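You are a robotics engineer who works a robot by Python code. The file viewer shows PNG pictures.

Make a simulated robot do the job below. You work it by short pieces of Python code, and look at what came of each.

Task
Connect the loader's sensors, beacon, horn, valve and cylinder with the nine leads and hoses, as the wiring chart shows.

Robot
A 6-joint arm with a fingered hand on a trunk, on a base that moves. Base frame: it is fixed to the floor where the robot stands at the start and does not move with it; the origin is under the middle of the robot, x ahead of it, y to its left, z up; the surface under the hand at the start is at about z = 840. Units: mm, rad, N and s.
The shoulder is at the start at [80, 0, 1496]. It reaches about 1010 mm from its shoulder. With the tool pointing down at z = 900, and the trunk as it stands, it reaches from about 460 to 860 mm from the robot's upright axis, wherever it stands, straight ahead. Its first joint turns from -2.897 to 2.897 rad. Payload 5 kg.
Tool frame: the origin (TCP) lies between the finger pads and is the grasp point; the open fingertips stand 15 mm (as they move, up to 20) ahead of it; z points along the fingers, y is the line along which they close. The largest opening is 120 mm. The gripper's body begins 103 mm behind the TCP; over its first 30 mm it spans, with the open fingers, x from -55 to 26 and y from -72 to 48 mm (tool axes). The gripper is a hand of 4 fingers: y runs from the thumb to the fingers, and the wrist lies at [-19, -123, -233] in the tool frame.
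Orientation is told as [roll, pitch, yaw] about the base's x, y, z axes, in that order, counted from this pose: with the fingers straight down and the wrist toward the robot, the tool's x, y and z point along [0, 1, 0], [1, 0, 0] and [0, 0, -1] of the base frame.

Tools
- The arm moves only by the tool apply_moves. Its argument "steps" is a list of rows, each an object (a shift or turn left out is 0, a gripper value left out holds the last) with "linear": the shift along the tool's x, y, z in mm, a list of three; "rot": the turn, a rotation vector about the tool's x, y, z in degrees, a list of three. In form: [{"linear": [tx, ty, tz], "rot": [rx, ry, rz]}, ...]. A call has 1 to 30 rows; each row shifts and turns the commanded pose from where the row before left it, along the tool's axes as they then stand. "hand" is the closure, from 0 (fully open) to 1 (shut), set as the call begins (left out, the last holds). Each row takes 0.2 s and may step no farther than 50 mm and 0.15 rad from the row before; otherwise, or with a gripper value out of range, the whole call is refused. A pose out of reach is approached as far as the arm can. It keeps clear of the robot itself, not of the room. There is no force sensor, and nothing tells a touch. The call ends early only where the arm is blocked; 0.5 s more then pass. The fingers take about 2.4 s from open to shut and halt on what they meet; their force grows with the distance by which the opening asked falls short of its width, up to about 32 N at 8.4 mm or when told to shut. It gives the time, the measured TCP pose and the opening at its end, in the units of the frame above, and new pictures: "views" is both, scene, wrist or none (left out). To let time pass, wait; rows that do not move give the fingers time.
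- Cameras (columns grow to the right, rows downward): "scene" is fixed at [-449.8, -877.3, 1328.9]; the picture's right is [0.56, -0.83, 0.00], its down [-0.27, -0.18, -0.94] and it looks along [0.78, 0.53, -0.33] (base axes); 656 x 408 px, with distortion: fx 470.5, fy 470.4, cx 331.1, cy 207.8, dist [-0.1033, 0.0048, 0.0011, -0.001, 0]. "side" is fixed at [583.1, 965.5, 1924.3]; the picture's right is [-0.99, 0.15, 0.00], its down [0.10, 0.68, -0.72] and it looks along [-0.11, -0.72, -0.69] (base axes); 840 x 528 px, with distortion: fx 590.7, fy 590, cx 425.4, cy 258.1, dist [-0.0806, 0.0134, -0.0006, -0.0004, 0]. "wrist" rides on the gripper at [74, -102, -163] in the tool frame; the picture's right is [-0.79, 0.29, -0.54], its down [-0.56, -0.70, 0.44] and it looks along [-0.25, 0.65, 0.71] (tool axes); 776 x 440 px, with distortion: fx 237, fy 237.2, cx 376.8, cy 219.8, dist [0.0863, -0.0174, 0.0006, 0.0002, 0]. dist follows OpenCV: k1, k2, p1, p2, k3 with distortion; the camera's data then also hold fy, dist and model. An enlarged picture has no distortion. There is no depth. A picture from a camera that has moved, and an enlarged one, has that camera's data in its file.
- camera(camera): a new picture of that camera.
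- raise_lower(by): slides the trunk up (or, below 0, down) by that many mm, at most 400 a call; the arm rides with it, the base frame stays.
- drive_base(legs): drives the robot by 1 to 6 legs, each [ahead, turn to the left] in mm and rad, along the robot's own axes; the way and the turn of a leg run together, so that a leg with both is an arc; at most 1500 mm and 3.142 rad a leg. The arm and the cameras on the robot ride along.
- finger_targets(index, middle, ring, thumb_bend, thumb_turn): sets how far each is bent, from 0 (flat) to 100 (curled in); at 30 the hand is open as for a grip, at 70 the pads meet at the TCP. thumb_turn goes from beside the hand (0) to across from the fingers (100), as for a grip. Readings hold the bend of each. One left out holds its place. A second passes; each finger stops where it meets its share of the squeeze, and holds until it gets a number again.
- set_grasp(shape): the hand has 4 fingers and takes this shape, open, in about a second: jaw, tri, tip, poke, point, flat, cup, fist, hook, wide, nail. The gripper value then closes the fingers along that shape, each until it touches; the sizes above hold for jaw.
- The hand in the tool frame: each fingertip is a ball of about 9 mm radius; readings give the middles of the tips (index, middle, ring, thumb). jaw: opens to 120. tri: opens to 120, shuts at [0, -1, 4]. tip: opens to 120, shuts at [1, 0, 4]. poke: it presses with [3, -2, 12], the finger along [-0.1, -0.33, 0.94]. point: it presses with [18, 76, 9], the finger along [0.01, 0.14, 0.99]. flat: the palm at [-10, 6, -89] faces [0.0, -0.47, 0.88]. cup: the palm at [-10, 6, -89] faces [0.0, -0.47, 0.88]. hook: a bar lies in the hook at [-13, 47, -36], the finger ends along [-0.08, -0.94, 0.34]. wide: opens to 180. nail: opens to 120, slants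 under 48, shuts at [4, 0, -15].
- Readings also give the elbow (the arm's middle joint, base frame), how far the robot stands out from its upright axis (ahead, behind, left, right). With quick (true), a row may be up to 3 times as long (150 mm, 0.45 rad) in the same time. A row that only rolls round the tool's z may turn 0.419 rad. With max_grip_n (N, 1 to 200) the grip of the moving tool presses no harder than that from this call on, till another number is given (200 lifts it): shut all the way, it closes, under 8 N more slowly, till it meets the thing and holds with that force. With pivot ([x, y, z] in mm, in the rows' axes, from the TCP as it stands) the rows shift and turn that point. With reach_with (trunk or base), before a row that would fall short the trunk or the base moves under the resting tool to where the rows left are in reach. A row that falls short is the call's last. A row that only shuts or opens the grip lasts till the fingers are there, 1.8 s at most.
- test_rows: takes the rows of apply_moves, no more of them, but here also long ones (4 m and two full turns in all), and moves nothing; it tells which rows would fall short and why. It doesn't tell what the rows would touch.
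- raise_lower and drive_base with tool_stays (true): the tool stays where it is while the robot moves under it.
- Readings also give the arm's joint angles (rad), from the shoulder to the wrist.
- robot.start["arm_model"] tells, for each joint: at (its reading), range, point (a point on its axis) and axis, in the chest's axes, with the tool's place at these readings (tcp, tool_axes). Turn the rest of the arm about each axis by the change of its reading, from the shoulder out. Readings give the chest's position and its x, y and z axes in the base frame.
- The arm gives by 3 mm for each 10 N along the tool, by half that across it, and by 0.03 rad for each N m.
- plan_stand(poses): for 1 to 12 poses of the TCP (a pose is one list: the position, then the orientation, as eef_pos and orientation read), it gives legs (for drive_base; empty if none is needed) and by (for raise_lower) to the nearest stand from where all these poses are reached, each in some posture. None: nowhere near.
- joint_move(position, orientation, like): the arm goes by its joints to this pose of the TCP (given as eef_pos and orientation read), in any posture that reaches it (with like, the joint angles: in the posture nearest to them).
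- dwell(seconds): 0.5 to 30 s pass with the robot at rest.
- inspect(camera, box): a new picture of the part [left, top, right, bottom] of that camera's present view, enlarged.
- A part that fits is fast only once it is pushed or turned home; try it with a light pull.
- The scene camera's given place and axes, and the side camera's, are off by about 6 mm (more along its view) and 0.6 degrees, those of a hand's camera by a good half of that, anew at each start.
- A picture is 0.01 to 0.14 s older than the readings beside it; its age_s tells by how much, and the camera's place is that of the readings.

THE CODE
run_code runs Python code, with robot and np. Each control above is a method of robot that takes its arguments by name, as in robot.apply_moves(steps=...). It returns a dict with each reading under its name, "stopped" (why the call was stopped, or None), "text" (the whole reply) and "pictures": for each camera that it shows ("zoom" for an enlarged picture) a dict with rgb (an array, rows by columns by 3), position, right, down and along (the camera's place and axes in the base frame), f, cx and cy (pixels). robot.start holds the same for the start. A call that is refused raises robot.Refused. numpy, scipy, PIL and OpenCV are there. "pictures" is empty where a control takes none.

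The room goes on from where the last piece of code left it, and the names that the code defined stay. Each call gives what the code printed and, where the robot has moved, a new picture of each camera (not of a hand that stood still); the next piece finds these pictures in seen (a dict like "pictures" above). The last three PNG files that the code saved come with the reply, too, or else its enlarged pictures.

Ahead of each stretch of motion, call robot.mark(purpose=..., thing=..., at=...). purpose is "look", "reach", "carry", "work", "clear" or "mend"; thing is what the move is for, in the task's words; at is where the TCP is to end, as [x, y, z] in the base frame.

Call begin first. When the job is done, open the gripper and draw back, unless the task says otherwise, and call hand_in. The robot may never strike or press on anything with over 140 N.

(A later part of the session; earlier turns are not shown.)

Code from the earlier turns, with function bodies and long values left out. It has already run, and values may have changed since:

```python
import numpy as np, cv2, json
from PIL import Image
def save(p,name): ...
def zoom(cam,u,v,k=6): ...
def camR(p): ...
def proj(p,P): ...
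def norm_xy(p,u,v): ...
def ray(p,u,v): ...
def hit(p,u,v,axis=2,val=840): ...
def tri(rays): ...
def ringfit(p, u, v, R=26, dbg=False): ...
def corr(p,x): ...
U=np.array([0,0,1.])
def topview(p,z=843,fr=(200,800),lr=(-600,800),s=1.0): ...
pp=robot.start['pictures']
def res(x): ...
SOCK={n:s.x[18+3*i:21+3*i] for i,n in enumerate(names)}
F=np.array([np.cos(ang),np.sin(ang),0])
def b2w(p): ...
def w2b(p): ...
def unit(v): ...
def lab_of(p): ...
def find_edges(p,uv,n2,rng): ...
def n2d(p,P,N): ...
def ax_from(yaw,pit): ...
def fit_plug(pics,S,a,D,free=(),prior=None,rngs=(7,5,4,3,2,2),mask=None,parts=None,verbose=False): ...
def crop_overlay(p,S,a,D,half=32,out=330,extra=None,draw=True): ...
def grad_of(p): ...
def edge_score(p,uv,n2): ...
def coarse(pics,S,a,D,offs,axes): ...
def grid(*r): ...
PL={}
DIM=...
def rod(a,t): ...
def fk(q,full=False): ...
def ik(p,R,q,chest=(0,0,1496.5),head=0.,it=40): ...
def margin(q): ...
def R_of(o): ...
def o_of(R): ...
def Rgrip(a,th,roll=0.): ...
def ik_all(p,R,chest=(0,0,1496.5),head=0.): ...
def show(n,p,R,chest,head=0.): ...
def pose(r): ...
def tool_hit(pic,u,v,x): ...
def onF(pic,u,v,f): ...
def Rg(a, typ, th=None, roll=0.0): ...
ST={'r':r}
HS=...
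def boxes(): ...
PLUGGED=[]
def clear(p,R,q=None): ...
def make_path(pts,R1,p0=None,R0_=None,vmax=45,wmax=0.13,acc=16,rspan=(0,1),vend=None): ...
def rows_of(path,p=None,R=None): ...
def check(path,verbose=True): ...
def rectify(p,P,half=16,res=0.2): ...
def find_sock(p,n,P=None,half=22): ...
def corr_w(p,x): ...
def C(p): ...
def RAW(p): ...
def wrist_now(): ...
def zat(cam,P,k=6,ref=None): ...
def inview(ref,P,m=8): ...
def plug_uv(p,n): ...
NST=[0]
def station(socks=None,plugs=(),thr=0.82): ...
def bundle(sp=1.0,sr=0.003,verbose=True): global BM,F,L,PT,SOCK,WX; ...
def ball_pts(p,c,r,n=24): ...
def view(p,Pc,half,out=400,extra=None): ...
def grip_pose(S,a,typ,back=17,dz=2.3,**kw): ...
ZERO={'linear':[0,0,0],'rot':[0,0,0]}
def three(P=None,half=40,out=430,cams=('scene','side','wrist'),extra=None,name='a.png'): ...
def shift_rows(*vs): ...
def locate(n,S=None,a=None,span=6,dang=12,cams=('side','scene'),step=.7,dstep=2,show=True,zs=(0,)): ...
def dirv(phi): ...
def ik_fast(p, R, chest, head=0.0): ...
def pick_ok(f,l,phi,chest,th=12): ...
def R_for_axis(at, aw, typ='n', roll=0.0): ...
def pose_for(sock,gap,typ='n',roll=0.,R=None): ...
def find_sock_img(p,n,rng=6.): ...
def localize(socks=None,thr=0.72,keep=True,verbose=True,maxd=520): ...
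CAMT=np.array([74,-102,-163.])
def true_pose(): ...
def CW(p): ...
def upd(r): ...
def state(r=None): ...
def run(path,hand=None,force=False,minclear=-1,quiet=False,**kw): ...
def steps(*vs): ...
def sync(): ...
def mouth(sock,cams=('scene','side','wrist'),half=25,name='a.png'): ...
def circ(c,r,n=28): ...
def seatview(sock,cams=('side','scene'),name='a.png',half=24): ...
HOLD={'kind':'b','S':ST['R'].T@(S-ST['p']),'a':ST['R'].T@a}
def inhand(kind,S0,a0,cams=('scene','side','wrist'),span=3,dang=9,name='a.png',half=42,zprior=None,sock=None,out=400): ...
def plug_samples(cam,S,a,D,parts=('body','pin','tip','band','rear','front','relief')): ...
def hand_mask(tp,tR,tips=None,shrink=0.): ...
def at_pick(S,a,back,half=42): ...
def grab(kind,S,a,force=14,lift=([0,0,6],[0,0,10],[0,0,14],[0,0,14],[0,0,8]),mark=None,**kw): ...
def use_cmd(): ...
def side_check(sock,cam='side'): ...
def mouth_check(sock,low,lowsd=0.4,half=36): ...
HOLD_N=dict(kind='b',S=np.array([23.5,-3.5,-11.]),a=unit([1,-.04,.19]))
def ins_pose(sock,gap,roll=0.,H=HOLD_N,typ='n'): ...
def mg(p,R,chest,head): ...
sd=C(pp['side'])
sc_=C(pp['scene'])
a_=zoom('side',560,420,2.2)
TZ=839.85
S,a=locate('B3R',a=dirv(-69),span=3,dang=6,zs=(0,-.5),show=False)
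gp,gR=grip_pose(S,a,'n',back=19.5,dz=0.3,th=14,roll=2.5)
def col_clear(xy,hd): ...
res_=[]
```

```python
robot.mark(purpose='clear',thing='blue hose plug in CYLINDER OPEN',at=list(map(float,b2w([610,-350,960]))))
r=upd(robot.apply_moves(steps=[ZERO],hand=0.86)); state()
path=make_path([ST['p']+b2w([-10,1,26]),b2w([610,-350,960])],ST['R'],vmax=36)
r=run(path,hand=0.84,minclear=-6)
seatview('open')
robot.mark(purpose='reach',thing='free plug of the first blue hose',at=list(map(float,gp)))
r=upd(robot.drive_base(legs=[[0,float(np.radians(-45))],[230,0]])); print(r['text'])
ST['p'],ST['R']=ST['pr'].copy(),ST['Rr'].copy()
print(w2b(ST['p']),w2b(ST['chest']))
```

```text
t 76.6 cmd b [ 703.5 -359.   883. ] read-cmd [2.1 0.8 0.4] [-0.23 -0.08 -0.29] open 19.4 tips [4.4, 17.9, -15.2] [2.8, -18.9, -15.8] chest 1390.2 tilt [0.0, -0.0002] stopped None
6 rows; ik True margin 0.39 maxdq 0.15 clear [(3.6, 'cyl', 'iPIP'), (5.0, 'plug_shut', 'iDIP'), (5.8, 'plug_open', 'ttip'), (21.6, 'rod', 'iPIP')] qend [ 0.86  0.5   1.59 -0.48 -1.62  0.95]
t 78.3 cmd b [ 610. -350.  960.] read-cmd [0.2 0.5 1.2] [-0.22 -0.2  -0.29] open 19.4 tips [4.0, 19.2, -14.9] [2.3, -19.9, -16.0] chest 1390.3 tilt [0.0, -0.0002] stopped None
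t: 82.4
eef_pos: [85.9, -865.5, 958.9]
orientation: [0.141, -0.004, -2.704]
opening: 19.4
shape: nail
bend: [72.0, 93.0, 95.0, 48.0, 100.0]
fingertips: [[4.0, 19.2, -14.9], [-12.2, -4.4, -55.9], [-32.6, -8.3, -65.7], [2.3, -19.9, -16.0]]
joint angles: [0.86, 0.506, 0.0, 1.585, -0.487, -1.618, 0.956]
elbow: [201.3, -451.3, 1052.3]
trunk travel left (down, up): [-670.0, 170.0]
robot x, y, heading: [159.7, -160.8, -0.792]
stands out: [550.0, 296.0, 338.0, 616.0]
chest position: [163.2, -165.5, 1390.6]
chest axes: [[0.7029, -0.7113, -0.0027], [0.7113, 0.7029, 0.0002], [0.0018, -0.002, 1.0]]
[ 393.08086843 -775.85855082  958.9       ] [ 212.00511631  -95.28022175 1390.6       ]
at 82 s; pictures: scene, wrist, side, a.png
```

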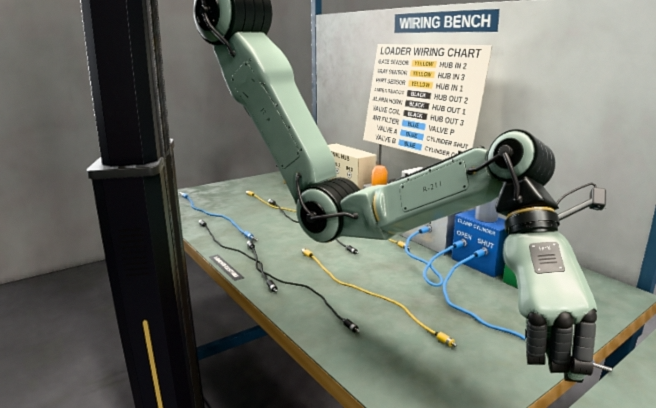

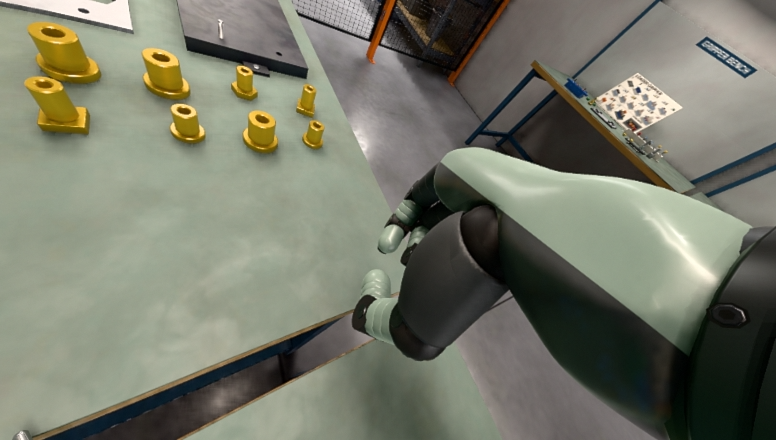

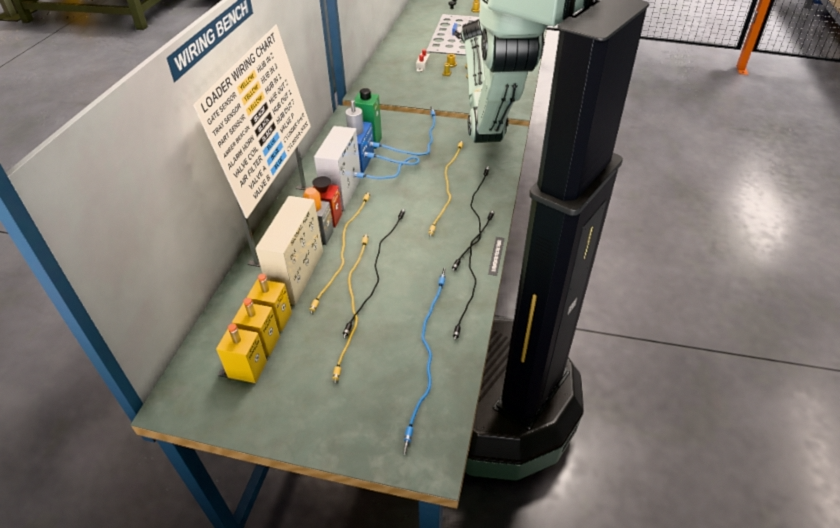

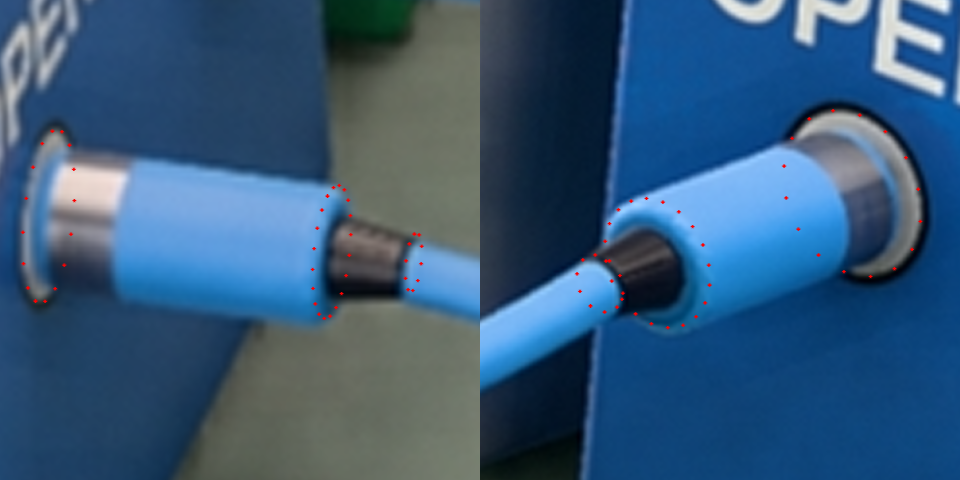

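```python
gp,gR=grip_pose(S,a,'n',back=20,dz=0.3,th=14,roll=0.5)
path=make_path([gp+b2w([-25,-8,62]),gp+U*24],gR,vmax=40,vend=10)
r=run(path,hand=0.79)
def localize_plug(S,a,kind,sd=1.5):
    w=wrist_now(); q=C(zat('wrist',S,k=4.5)); D=DIM[kind]
    use_cmd(); dev=ST['dev'][NST[0]].copy(); 
    dev[:3]=(ST['pr']+ST['Rr']@CAMT-w['position'])/2; dev[3:]=0; ST['dev'][NST[0]]=dev
    q=CW(q); tp,tR=true_pose(); mk=hand_mask(tp,tR)
    g=np.arange(-5,5.1,0.5); offs=grid(g,g,g); P,N,tg=plug_samples(q,S,a,D); m=mk(q,P); uv,n2=n2d(q,P[m],N[m])
    sc=np.array([edge_score(q,proj(q,P[m]+o),n2) for o in offs[::1]])-0.01*(offs**2).sum(1); S1=S+offs[sc.argmax()]
    S2,a2,d,info=fit_plug([q],S1,a,D,rngs=(3,2,1.5),mask=mk,prior=lambda s,b:np.r_[(s-S)/sd*2,(b-a)/0.01])
    dev[:3]-=S2-S; ST['dev'][NST[0]]=dev
    print('plug seen off by',w2b(S2-S).round(2),'rms',info['rms'].round(2),info['n'])
    P,N,tg=plug_samples(q,S2,a2,D); return view(q,S2,42,400,P[mk(q,P)])
im=localize_plug(S,a,'b'); sync()
tp,tR=true_pose(); ft=np.array(ST['r']['fingertips'])[[0,3]]@tR.T+tp
ims=[im]+[view(q,S+U*10,50,400,np.vstack([ball_pts(q,f,9) for f in ft])) for q in (C(zat('scene',S)),C(zat('side',S)))]
Image.fromarray(np.hstack(ims)).save('a.png')
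```

```text
9 rows; ik True margin 0.32 maxdq 0.18 clear [(21.6, 'table', 'itip'), (63.5, 'filter', 'wrist'), (65.3, 'cap', 'wrist')] qend [ 0.47  0.65  1.   -0.69 -1.63  1.91]
t 85.3 cmd b [ 584.3 -723.6  855. ] read-cmd [-3.5  0.8  2.9] [0.01 0.02 0.09] open 24.7 tips [4.4, 22.3, -13.5] [3.0, -23.1, -16.0] chest 1391.5 tilt [-0.0001, -0.0001] stopped None
plug seen off by [ 1.05 -0.18  0.48] rms 0.56 [65]
true-cmd [-4.44  0.78  1.43] [-0.08 -0.09 -0.08]
at 85 s; pictures: scene, wrist, side, a.png
```

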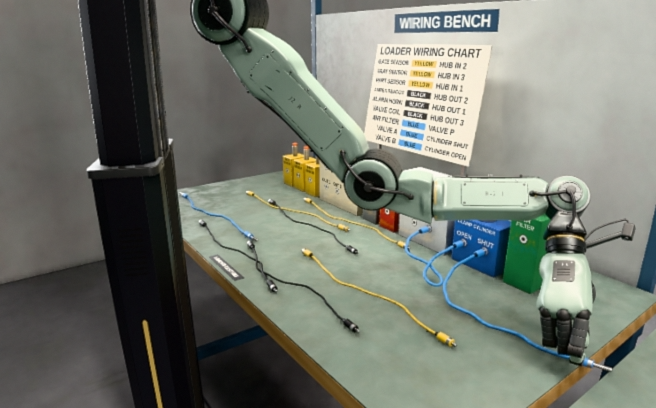

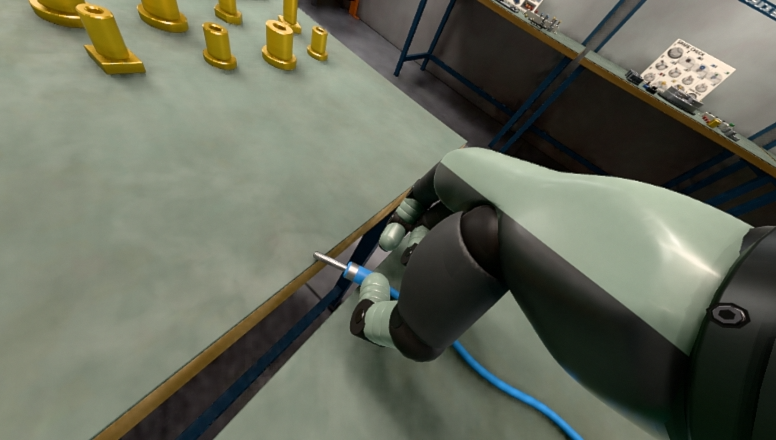

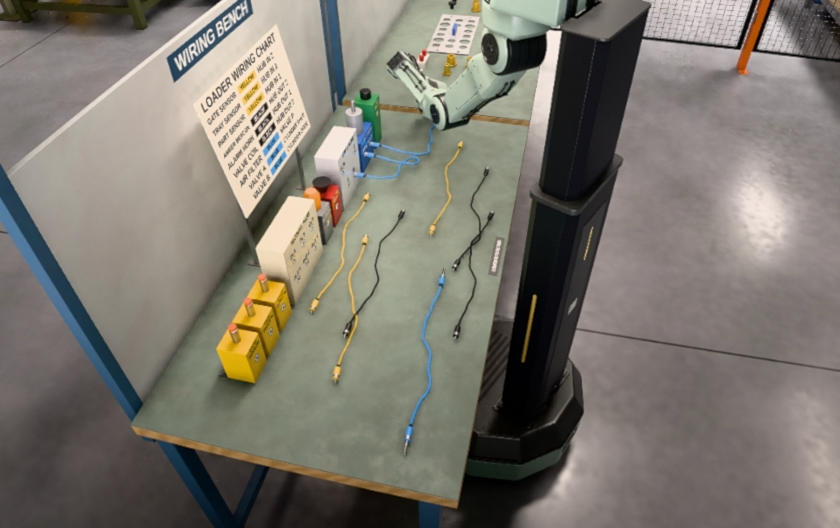

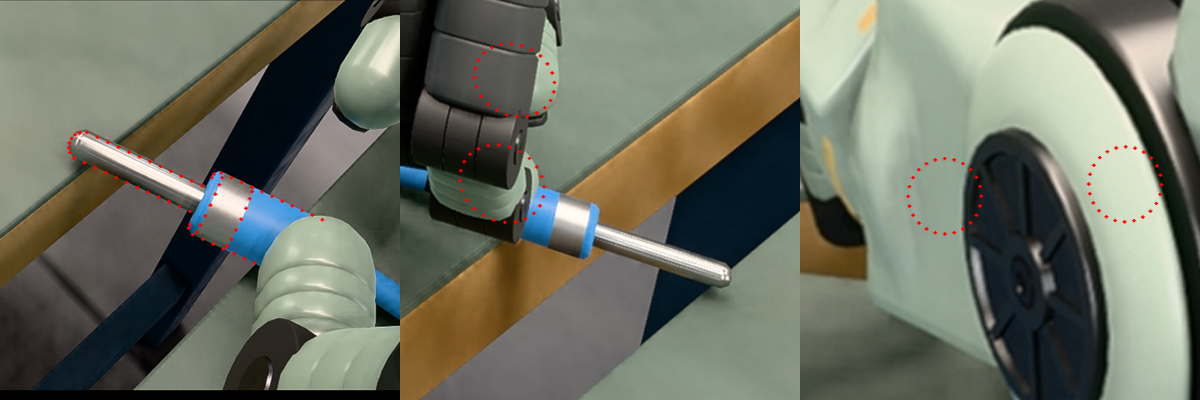

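```python
r=run(make_path([gp+U*10,gp],gR,vmax=12,acc=7),minclear=-6)
im=localize_plug(S,a,'b'); tp,tR=true_pose(); ft=np.array(ST['r']['fingertips'])[[0,3]]@tR.T+tp; d=ft-S
print('true-cmd',w2b(tp-ST['p']).round(2),np.c_[-d@a,d@np.cross(U,a),d[:,2]].round(1).tolist())
HOLD.update(kind='b',S=tR.T@(S-tp),a=tR.T@a)
r=upd(robot.apply_moves(steps=[ZERO]*5,hand=1.0,max_grip_n=14)); state()
pics=three(P=S-a*12,out=400)
```

```text
4 rows; ik True margin 0.39 maxdq 0.04 clear [(-2.4, 'table', 'itip'), (49.9, 'filter', 'wrist'), (59.5, 'cap', 'wrist')] qend [ 0.47  0.67  0.89 -0.69 -1.56  1.97]
t 86.5 cmd b [ 584.3 -723.6  831. ] read-cmd [ 2.  -0.8  2.3] [-0.02 -0.05  0.09] open 25.1 tips [4.4, 22.3, -13.5] [3.2, -22.3, -17.1] chest 1391.5 tilt [-0.0001, 0.0002] stopped None
plug seen off by [ 1.64 -0.52  1.52] rms 0.66 [80]
true-cmd [ 0.42 -0.31  1.03] [[18.7, -23.7, -0.5], [20.7, 20.9, 2.5]]
t 88.4 cmd b [ 584.3 -723.6  831. ] read-cmd [ 2.2 -1.   1.2] [ 0.03 -0.03  0.09] open 7.9 tips [5.9, 11.0, -14.1] [2.8, -14.9, -17.2] chest 1391.5 tilt [-0.0002, -0.0002] stopped None
at 88 s; pictures: scene, wrist, side, a.png
```

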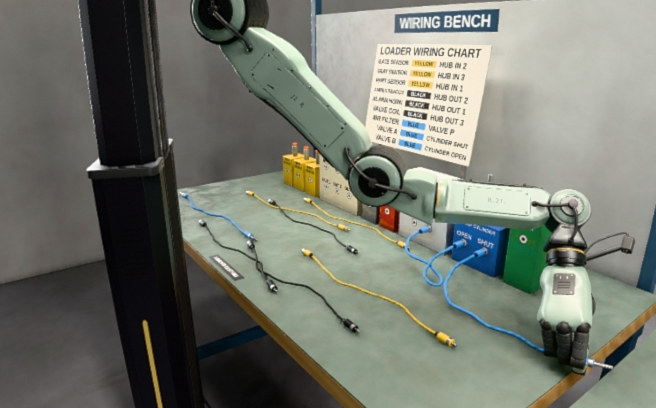

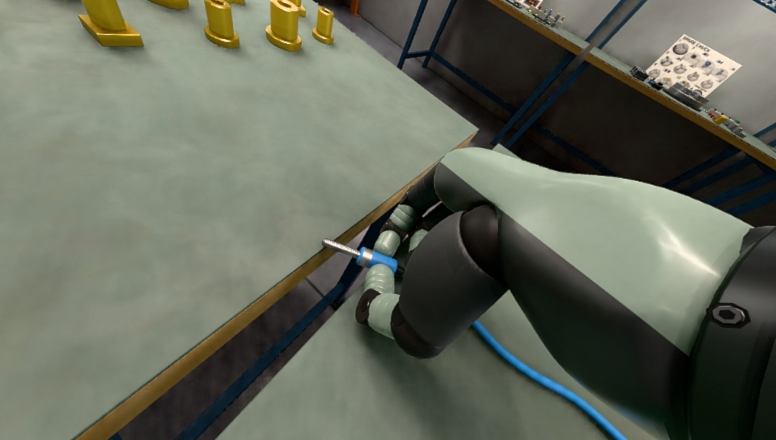

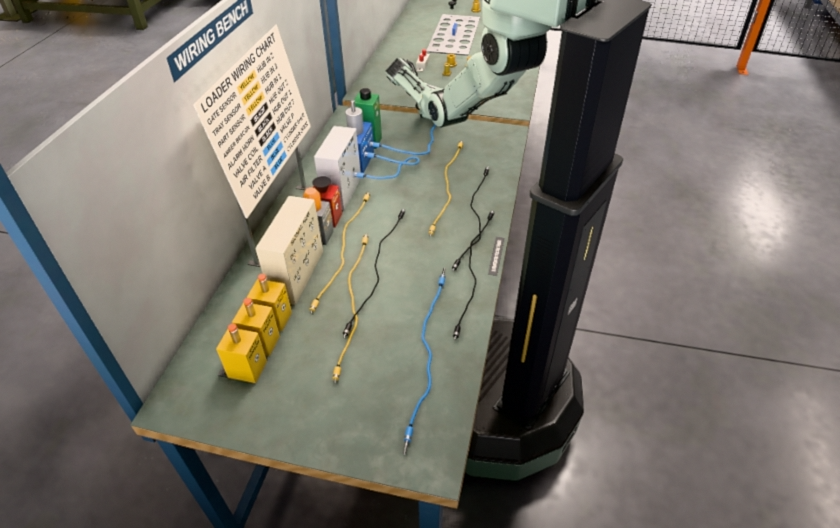

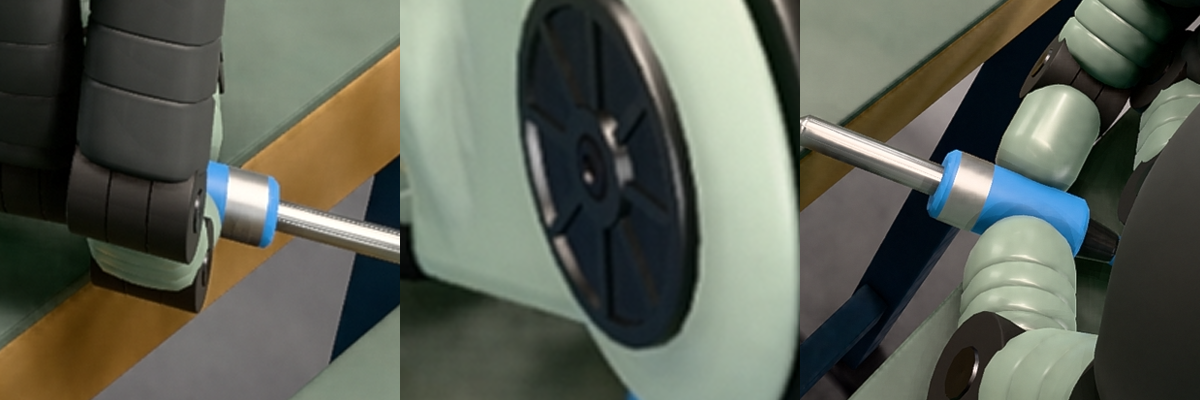

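```python
robot.mark(purpose='carry',thing='blue hose plug to VALVE A',at=list(map(float,SOCK['A']-F*20)))
def trunk(by):
    z0=ST['chest'][2]; r=upd(robot.raise_lower(by=by)); ST['p']=ST['p']+U*by; state(); return r
trunk(68)
use_cmd()
St,at,pics=inhand('b',HOLD['S'],HOLD['a'],cams=('wrist',),span=3,dang=9,zprior=(1.5,0.7),name='b.png'); HOLD['S'],HOLD['a']=St,at
p1,R1=pose_for('A',30)
print(w2b(p1))
path=make_path([b2w([585,-600,935]),b2w([590,-430,965]),b2w([600,-280,950]),b2w([615,-205,908]),p1],R1,vmax=38,rspan=(0.,0.7))
r=run(path,hand=1.0,max_grip_n=22)
Z_,ob=localize(thr=0.55)
St,at,pics=inhand('b',HOLD['S'],HOLD['a'],sock='A',half=50,dang=15)
```

```text
t 89.8 cmd b [ 584.3 -723.6  899. ] read-cmd [ 2.8 -1.   0.6] [0.01 0.02 0.09] open 6.2 tips [4.7, 11.7, -14.7] [3.3, -15.8, -16.7] chest 1457.9 tilt [0.0001, -0.0005] stopped None
in hand: back 19.1 low 3.32 y -3.52 theta 8.3 yaw -3.0 rms 0.7 ['wrist'] [68] sd [0.19 0.05 0.3 ] [0.34 0.52]
[ 642.24257427 -198.24178941  882.20595607]
18 rows; ik True margin 0.13 maxdq 0.20 clear [(29.7, 'plug_B', 'iDIP'), (48.5, 'table', 'itip'), (54.0, 'valve', 'cam'), (70.7, 'rod', 'cam')] qend [-0.59 -0.14  2.   -0.68 -1.82  1.65]
t 94.0 cmd b [ 642.2 -198.2  882.2] read-cmd [ 0.5 -0.4  0.8] [-0.06 -0.01 -0.08] open 3.6 tips [4.6, 10.6, -13.9] [3.2, -15.0, -15.8] chest 1458.1 tilt [-0.0002, 0.0001] stopped None
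loc dev b [-0.43 -0.57  1.59] [ 0.02 -0.02 -0.06] {'horn': (0.78, 0.1), 'coil': (0.85, 0.1), 'P': (0.73, 0.0), 'A': (0.73, 0.1)} missed []
in hand: back 19.4 low 5.26 y -2.54 theta 11.2 yaw -2.2 rms 0.68 ['scene', 'side', 'wrist'] [13, 30, 62] sd [0.07 0.07 0.12] [0.18 0.24]
  tip-socket b [-30.75  -2.36  -3.92] shoulder [-60.51  -1.99  -2.46] axis L -0.7 U -2.8 deg
at 94 s; pictures: scene, wrist, side, b.png, a.png
```

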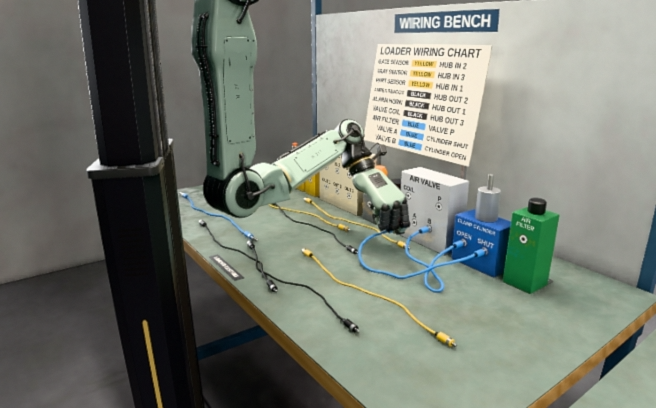

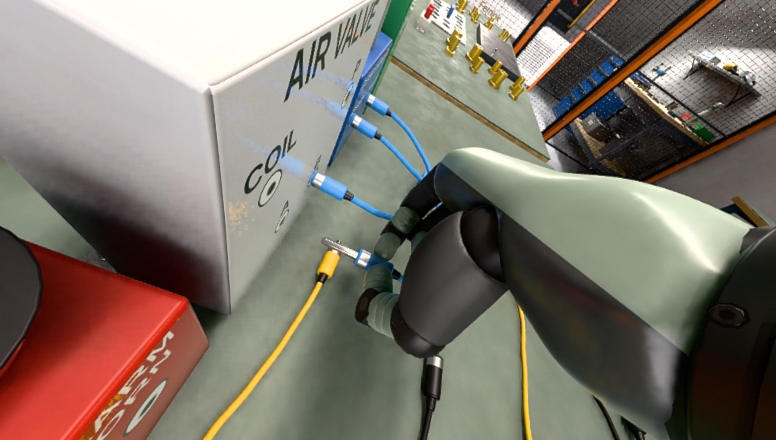

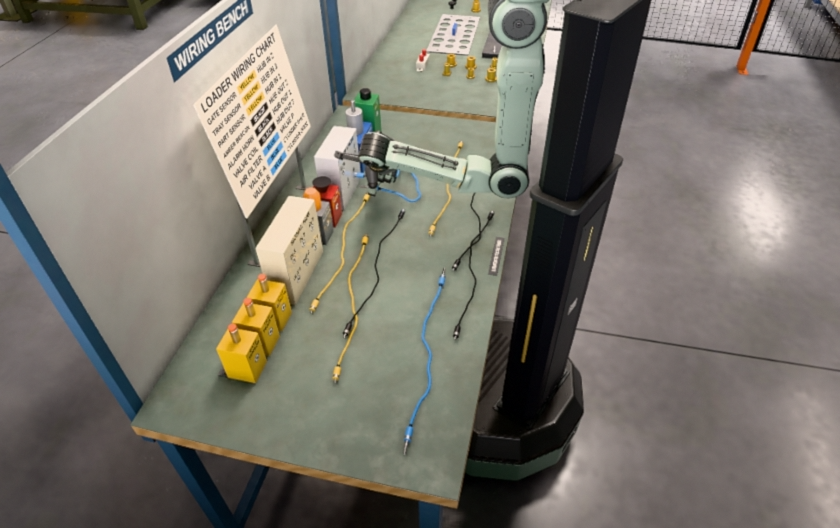

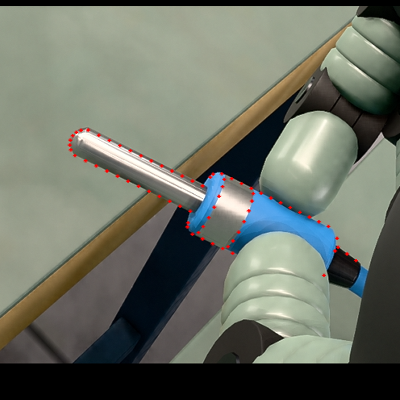

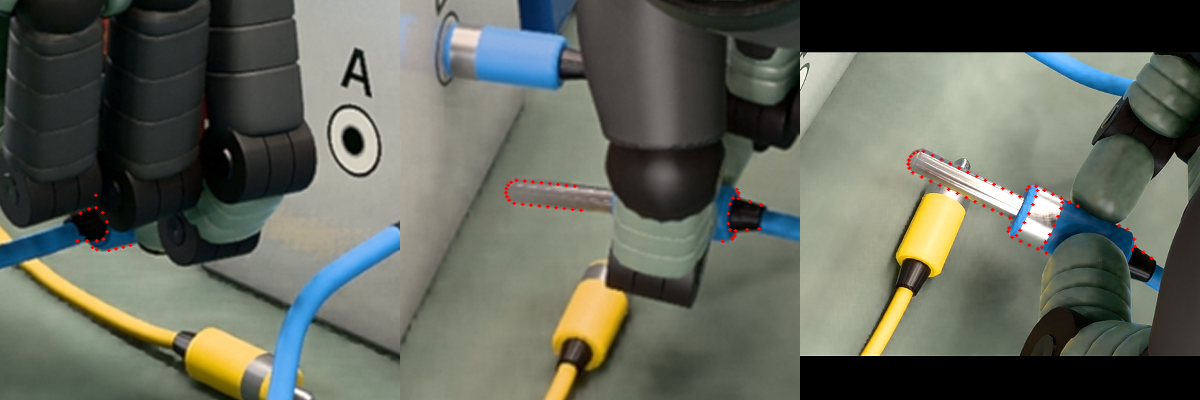

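```python
HOLD['S'],HOLD['a']=St,at; sync()
p1,R1=pose_for('A',2.0)
robot.mark(purpose='work',thing='blue hose plug into VALVE A',at=list(map(float,p1+F*32)))
r=run(make_path([p1-F*10,p1],R1,vmax=12,acc=6,rspan=(0.,0.6)),minclear=-9)
St,at=mouth_check('A',5.2)
```

```text
true-cmd [-0.73 -0.8   0.41] [-0.04 -0.03  0.05]
4 rows; ik True margin 0.20 maxdq 0.03 clear [(2.9, 'plug_B', 'iDIP'), (39.6, 'valve', 'iDIP'), (48.7, 'bh', 'tIP'), (49.4, 'table', 'itip')] qend [-0.58 -0.1   1.96 -0.68 -1.76  1.67]
t 95.3 cmd b [ 670.8 -197.3  884.1] read-cmd [1.  0.8 2.3] [ 0.35  0.1  -0.03] open 3.6 tips [4.6, 10.6, -13.6] [3.2, -15.0, -15.8] chest 1458.0 tilt [-0.0001, 0.0] stopped None
loc dev b [0. 0. 0.] [0. 0. 0.] {} missed []
pose from command
in hand: back 19.4 low 5.38 y -2.64 theta 12.0 yaw -2.7 rms 0.76 ['wrist'] [59] sd [0.11 0.14 0.27] [0.3  0.46]
  tip-socket b [-2.09  0.54 -0.81] shoulder [-31.88   0.27  -0.39] axis L 0.5 U -0.8 deg
  scene tip-socket [-1.96  0.77 -0.19] shift [0.12 0.19 0.58] rms 0.37 [11]
  side tip-socket [-1.47  0.06  0.41] shift [ 0.61 -0.53  0.98] rms 0.5 [34]
at 95 s; pictures: scene, wrist, side, a.png
```

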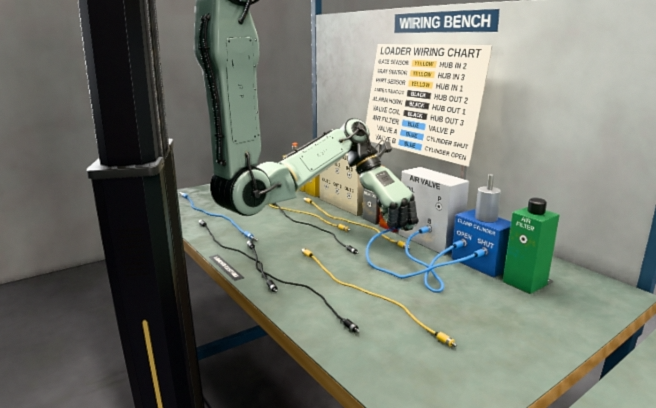

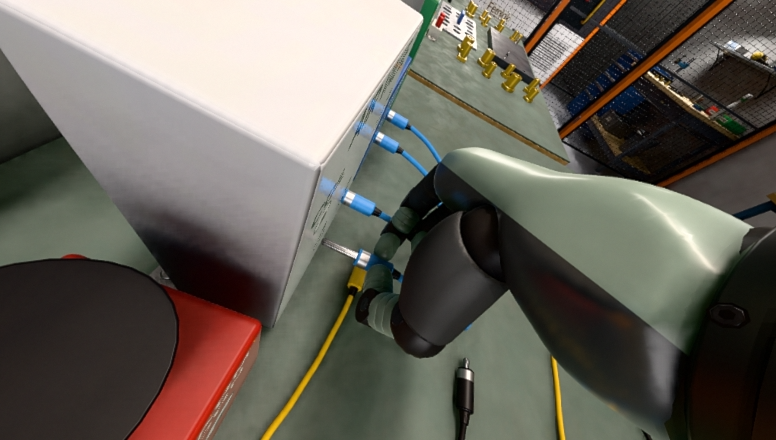

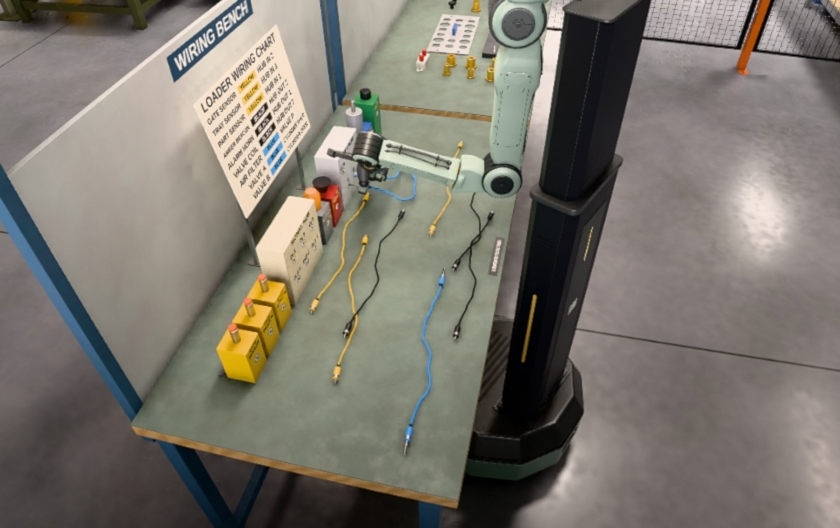

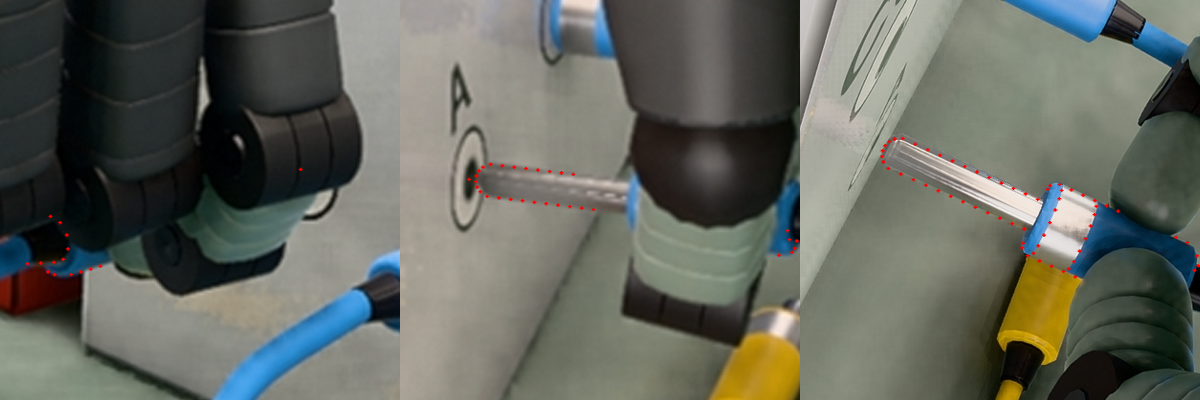

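```python
r=run(steps([2,-0.1,-0.5],[5,0,0],[7,0,-0.2],[7,0,-0.2],[5,0,-0.2],[3.5,0,0],[2.5,0,0]),minclear=-10)
seatview('A')
```

```text
7 rows; ik True margin 0.24 maxdq 0.02 clear [(-6.9, 'plug_B', 'iDIP'), (7.6, 'valve', 'iDIP'), (24.8, 'bh', 'tIP')] qend [-0.57 -0.02  1.88 -0.68 -1.75  1.66]
t 97.1 cmd b [ 702.8 -197.4  883. ] read-cmd [-3.8  1.1  1.2] [-0.   -0.11 -0.04] open 3.6 tips [5.6, 9.6, -12.4] [0.4, -15.2, -17.2] chest 1456.5 tilt [-0.0011, 0.0007] stopped None
at 97 s; pictures: scene, wrist, side, a.png
```

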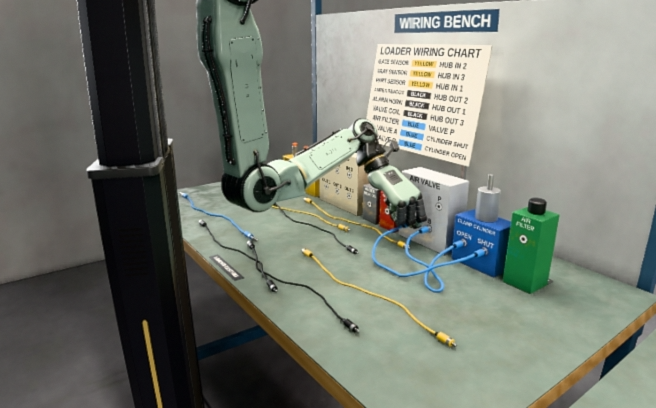

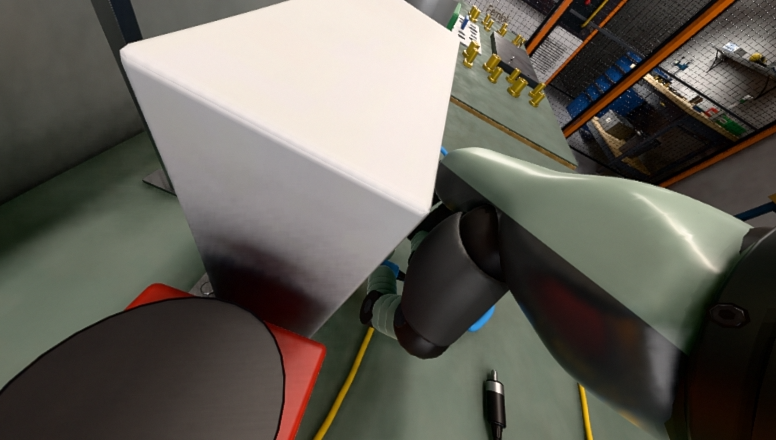

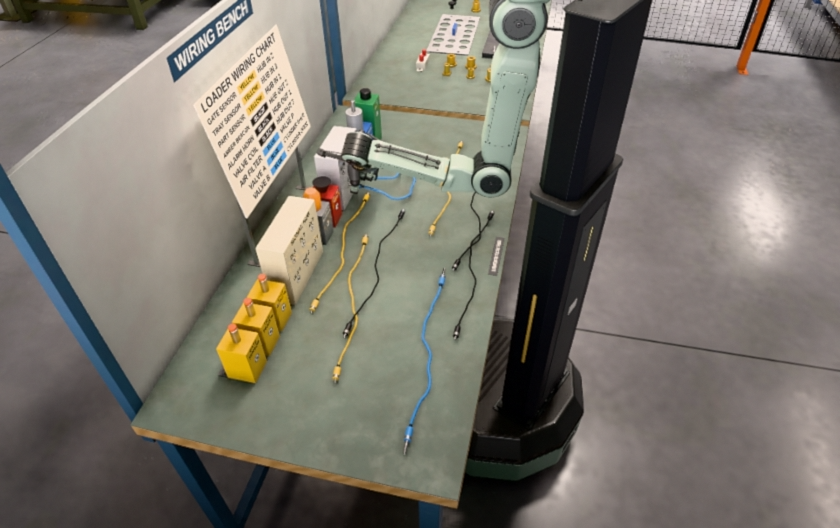

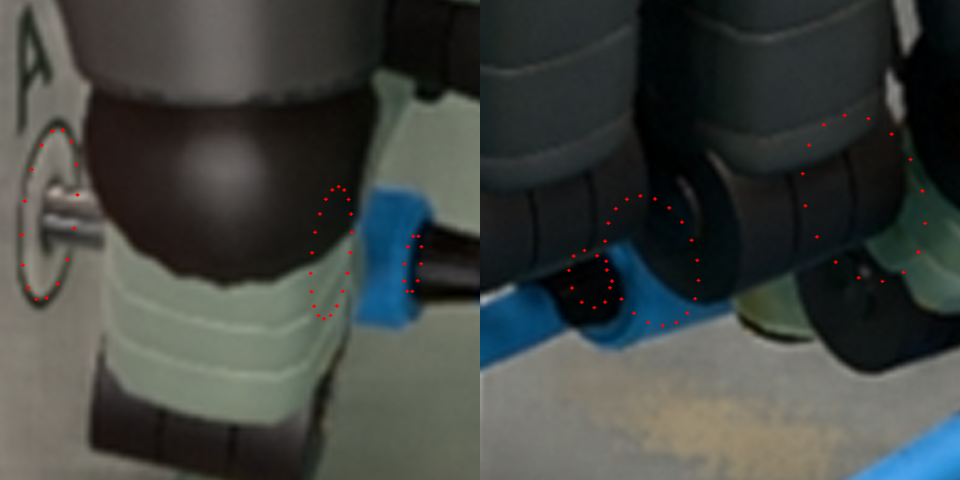

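```python
r=run(steps([2.5,0,0],[2.5,0,0],[2.5,0,0],[2.0,0,0],[1.0,0,0]),minclear=-12,quiet=True)
seatview('A')
```

```text
t 98.2 cmd b [ 713.3 -197.4  883. ] read-cmd [-5.6  0.9  1.9] [-0.   -0.05 -0.04] open 3.8 tips [5.8, 9.7, -13.4] [1.1, -15.1, -16.9] chest 1458.3 tilt [-0.002, 0.0012] stopped None
at 98 s; pictures: scene, wrist, side, a.png
```

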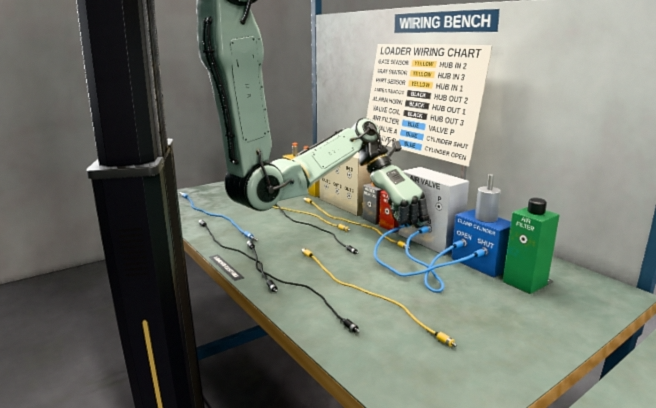

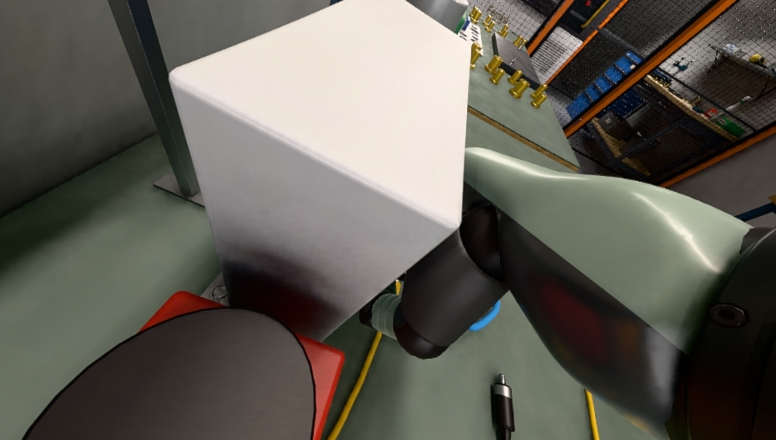

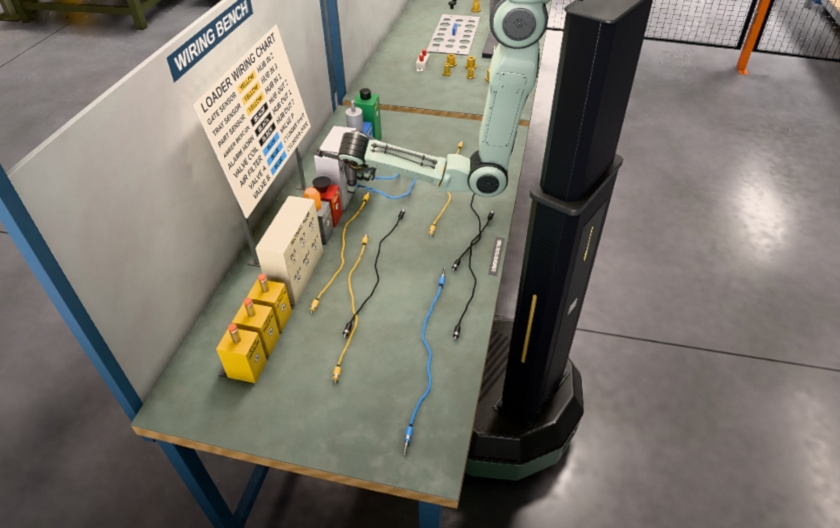

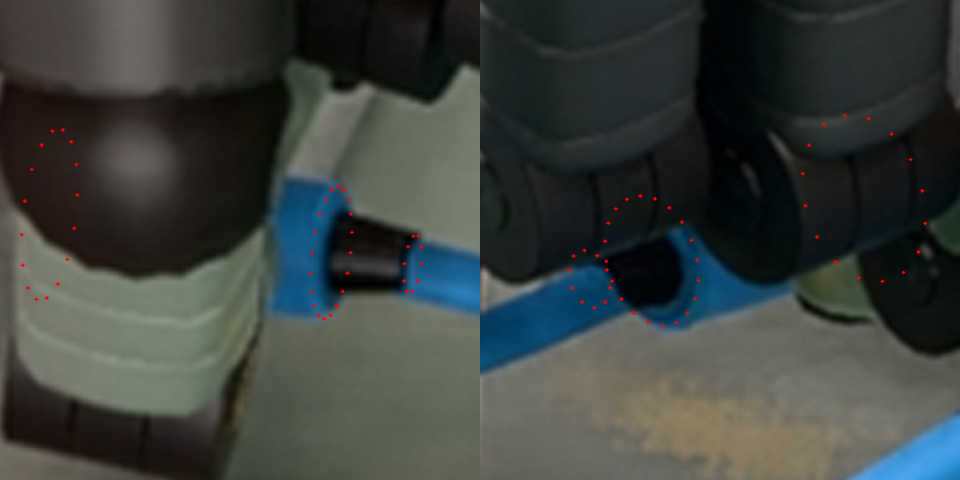

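```python
r=run(steps([-5.5,0,0.3],[-5.3,0,0.3]),minclear=-12,quiet=True)
seatview('A')
def self_clear(q):
    p,R,ps,axs=fk(q,True); sh,e,w=ps[1],ps[2],ps[4]
    c=np.vstack([np.linspace(sh,e,5)[2:],np.linspace(e,w,5)[1:],HS[[8,14,16,18],:3]@R.T+p]); rad=np.r_[68,68,72,58,55,52,50,25,42,44,28]
    lo=np.array([-185,-125,-1500]); hi_=np.array([-68,125,100])
    return (np.linalg.norm(np.maximum(0,np.maximum(lo-c,c-hi_)),axis=1)-rad).min()
def mg(p,R,chest,head):
    q=ik_fast(p,R,chest,head)
    if q is None: return -1
    m=min(margin(q)[[0,1,3,4,5]].min(),q[2]-0.35,margin(q)[2]); s=self_clear(q)
    return m if s>0 else min(m,s/100)
HOLD_Y=dict(kind='y',S=np.array([23.5,-3.5,-10.]),a=unit([1,-.04,.21])); HOLD_M=dict(kind='y',S=np.array([-11.,-2.,1.]),a=unit([-.7,-.04,.71]))
def pk(n,t,S=None,a=None):
    S,a=PL[n] if S is None else (S,a)
    return grip_pose(S,a,t,back=20,dz=1,th=14 if t=='n' else 47,roll=2.5)
tasks={}
for n,t in [('K1R','m'),('K1R','n'),('K1L','n'),('K2R','m'),('K2R','n'),('K2L','n'),('K3R','m'),('K3R','n'),('K3L','n'),('Y2L','n'),('Y3L','n'),('B1L','n')]: tasks[n+t]=[pk(n,t)]
tasks['K2Ldrag']=[pk('x','n',b2w([352,200,847]),dirv(130))]; tasks['Y1L']=[pk('x','n',b2w([648,250,847]),dirv(90))]
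tasks['park130']=[pk('x','n',b2w([400,420,847]),dirv(135))]
for s_ in ['gate','tray','part','in1','in3','out1','out3','beacon','horn','coil','P','filter']: tasks[s_+' n']=[ins_pose(s_,g,0,HOLD_Y) for g in(-12,35)]
for s_ in ['coil','horn','beacon']: tasks[s_+' m']=[ins_pose(s_,g,0,HOLD_M,'m') for g in(-12,25)]
ZC=(1330,1390,1450,1510,1560)
def table(f,l,hb):
    xy=b2w([f,l,0])[:2]; hd=np.radians(hb)+np.arctan2(F[1],F[0]); return {k:[min(mg(p,R,np.r_[xy,zc],hd) for p,R in v) for zc in ZC] for k,v in tasks.items()}
stands=[(0,0,21),(0,175,10),(40,200,0),(0,250,-15)]
T=[table(*s_) for s_ in stands]
print(stands,ZC)
for k in tasks: print(k.ljust(9),' | '.join(' '.join('%5.2f'%v if v>0.03 else '    -' for v in t[k]) for t in T))
```

```text
t 99.1 cmd b [ 702.5 -197.4  883.6] read-cmd [4.4 1.  2.2] [-0.07 -0.22 -0.04] open 3.6 tips [5.8, 9.7, -13.4] [2.1, -15.4, -17.4] chest 1457.9 tilt [0.0004, -0.0001] stopped None
[(0, 0, 21), (0, 175, 10), (40, 200, 0), (0, 250, -15)] (1330, 1390, 1450, 1510, 1560)
K1Rm       0.59  0.75  0.92  1.08  0.87 |  0.71  0.86  1.04  0.96  0.73 |  0.63  0.78  0.96  1.05  0.84 |  0.77  0.92  1.11  0.89  0.65
K1Rn          -     -     -     -     - |     -     -     -     -     - |     -     -     -     -     - |     -     -     -     -     -
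K1Ln       0.65  0.79  0.95  1.08  0.88 |  0.52  0.66  0.82  1.01  1.03 |  0.41  0.56  0.72  0.90  1.04 |  0.53  0.66  0.82  1.01  1.02
K2Rm          -     -     -     -     - |  0.36  0.52  0.70  0.88  0.92 |  0.35  0.51  0.69  0.87  0.72 |  0.44  0.60  0.77  0.97  0.87
K2Rn          -     -     -     -  0.06 |     -     -     -  0.14  0.29 |     -     -     -  0.17  0.31 |     -     -  0.05  0.21  0.37
K2Ln          -     -     -     -     - |     -     -     -     -     - |     -     -     -     -     - |     -     -     -     -     -
K3Rm       0.52  0.67  0.85  1.05  0.91 |  0.94  1.10  0.92  0.67  0.36 |  0.95  1.10  0.92  0.67  0.36 |  1.05  0.97  0.76  0.46     -
K3Rn          -     -  0.10  0.27  0.14 |  0.16  0.24     -     -     - |  0.16  0.31     -     -     - |  0.16     -     -     -     -
K3Ln          -     -     -     -     - |  0.29  0.43  0.60  0.78  0.89 |  0.26  0.41  0.55  0.68  0.79 |  0.30  0.45  0.59  0.73  0.84
Y2Ln       0.73  0.89  1.06  0.89  0.67 |  0.58  0.71  0.87  1.06  0.97 |  0.46  0.60  0.76  0.95  1.09 |  0.55  0.69  0.85  1.03  1.00
Y3Ln       0.39  0.55  0.69  0.83  0.95 |  0.29  0.42  0.55  0.69  0.74 |  0.22  0.35  0.48  0.62  0.74 |  0.29  0.41  0.55  0.69  0.57
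B1Ln       0.52  0.67  0.82  0.97  0.77 |  0.35  0.50  0.66  0.84  0.98 |  0.28  0.43  0.60  0.78  0.91 |  0.28  0.43  0.59  0.78  0.90
K2Ldrag       -     -     -     -     - |  0.09  0.23  0.36  0.49  0.60 |     -  0.16  0.29  0.42  0.53 |     -  0.15  0.28  0.41  0.52
Y1L        0.74  0.91  1.08  0.90  0.68 |  0.68  0.84  1.01  0.97  0.77 |  0.63  0.76  0.92  1.10  0.91 |  0.66  0.82  0.99  0.95  0.74
park130    0.57  0.70  0.86  1.05  0.98 |  0.38  0.52  0.68  0.87  1.01 |  0.28  0.43     -  0.78  0.90 |  0.36  0.51  0.67  0.86  0.97
gate n        -     -     -     -     - |     -  0.11     -     -     - |     -     -  0.15     -     - |     -  0.09  0.15     -     -
tray n        -     -     -     -     - |     -  0.09  0.22     -     - |     -     -  0.14  0.29     - |     -  0.10  0.23  0.15     -
part n        -  0.13     -     -     - |     -  0.11  0.24  0.33     - |     -  0.05  0.18  0.31  0.38 |     -  0.13  0.26  0.40     -
in1 n         -     -  0.09  0.22     - |     -  0.04  0.16  0.29  0.40 |     -     -  0.12  0.24  0.36 |     -  0.08  0.20  0.33  0.44
in3 n         -     -  0.14  0.26  0.38 |  0.04  0.15  0.28  0.41  0.52 |     -  0.12  0.25  0.38  0.50 |  0.08  0.20  0.32  0.46  0.57
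out1 n        -  0.10  0.23     -     - |  0.05  0.17  0.30  0.44  0.25 |     -  0.13  0.25  0.39  0.51 |  0.09  0.21  0.34  0.48  0.32
out3 n        -  0.15  0.27  0.42     - |  0.16  0.29  0.42  0.56  0.39 |  0.13  0.26  0.39  0.53  0.65 |  0.21  0.33  0.47  0.61  0.37
beacon n   0.11  0.22  0.35  0.49  0.31 |  0.27  0.40  0.53  0.61  0.34 |  0.25  0.38  0.51  0.66  0.61 |  0.32  0.45  0.59  0.55  0.26
horn n     0.18  0.30  0.43  0.57  0.36 |  0.36  0.49  0.63  0.51  0.18 |  0.34  0.47  0.61  0.72  0.50 |  0.41  0.55  0.67  0.41     -
coil n     0.14  0.26  0.38  0.52  0.63 |  0.33  0.45  0.58  0.61  0.39 |  0.30  0.43  0.56  0.71  0.62 |  0.39  0.51  0.65  0.48  0.20
P n        0.26  0.38  0.51  0.65  0.51 |  0.48  0.61  0.48  0.19     - |  0.45  0.58  0.68  0.48  0.20 |  0.56  0.48  0.26     -     -
filter n   0.43  0.25     -     -     - |     -     -     -     -     - |     -     -     -     -     - |     -     -     -     -     -
coil m     0.24  0.32  0.41  0.42  0.25 |  0.21  0.24     -     -     - |  0.14  0.22  0.16     -     - |     -     -     -     -     -
horn m     0.39  0.48  0.55  0.37  0.14 |  0.29  0.39  0.11     -     - |  0.22  0.31  0.25     -     - |  0.30  0.19     -     -     -
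beacon m   0.46  0.56  0.67  0.50  0.31 |  0.32  0.41  0.39  0.16     - |  0.25  0.34  0.42  0.23     - |  0.30  0.40  0.29     -     -
at 99 s; pictures: scene, wrist, side, a.png
```

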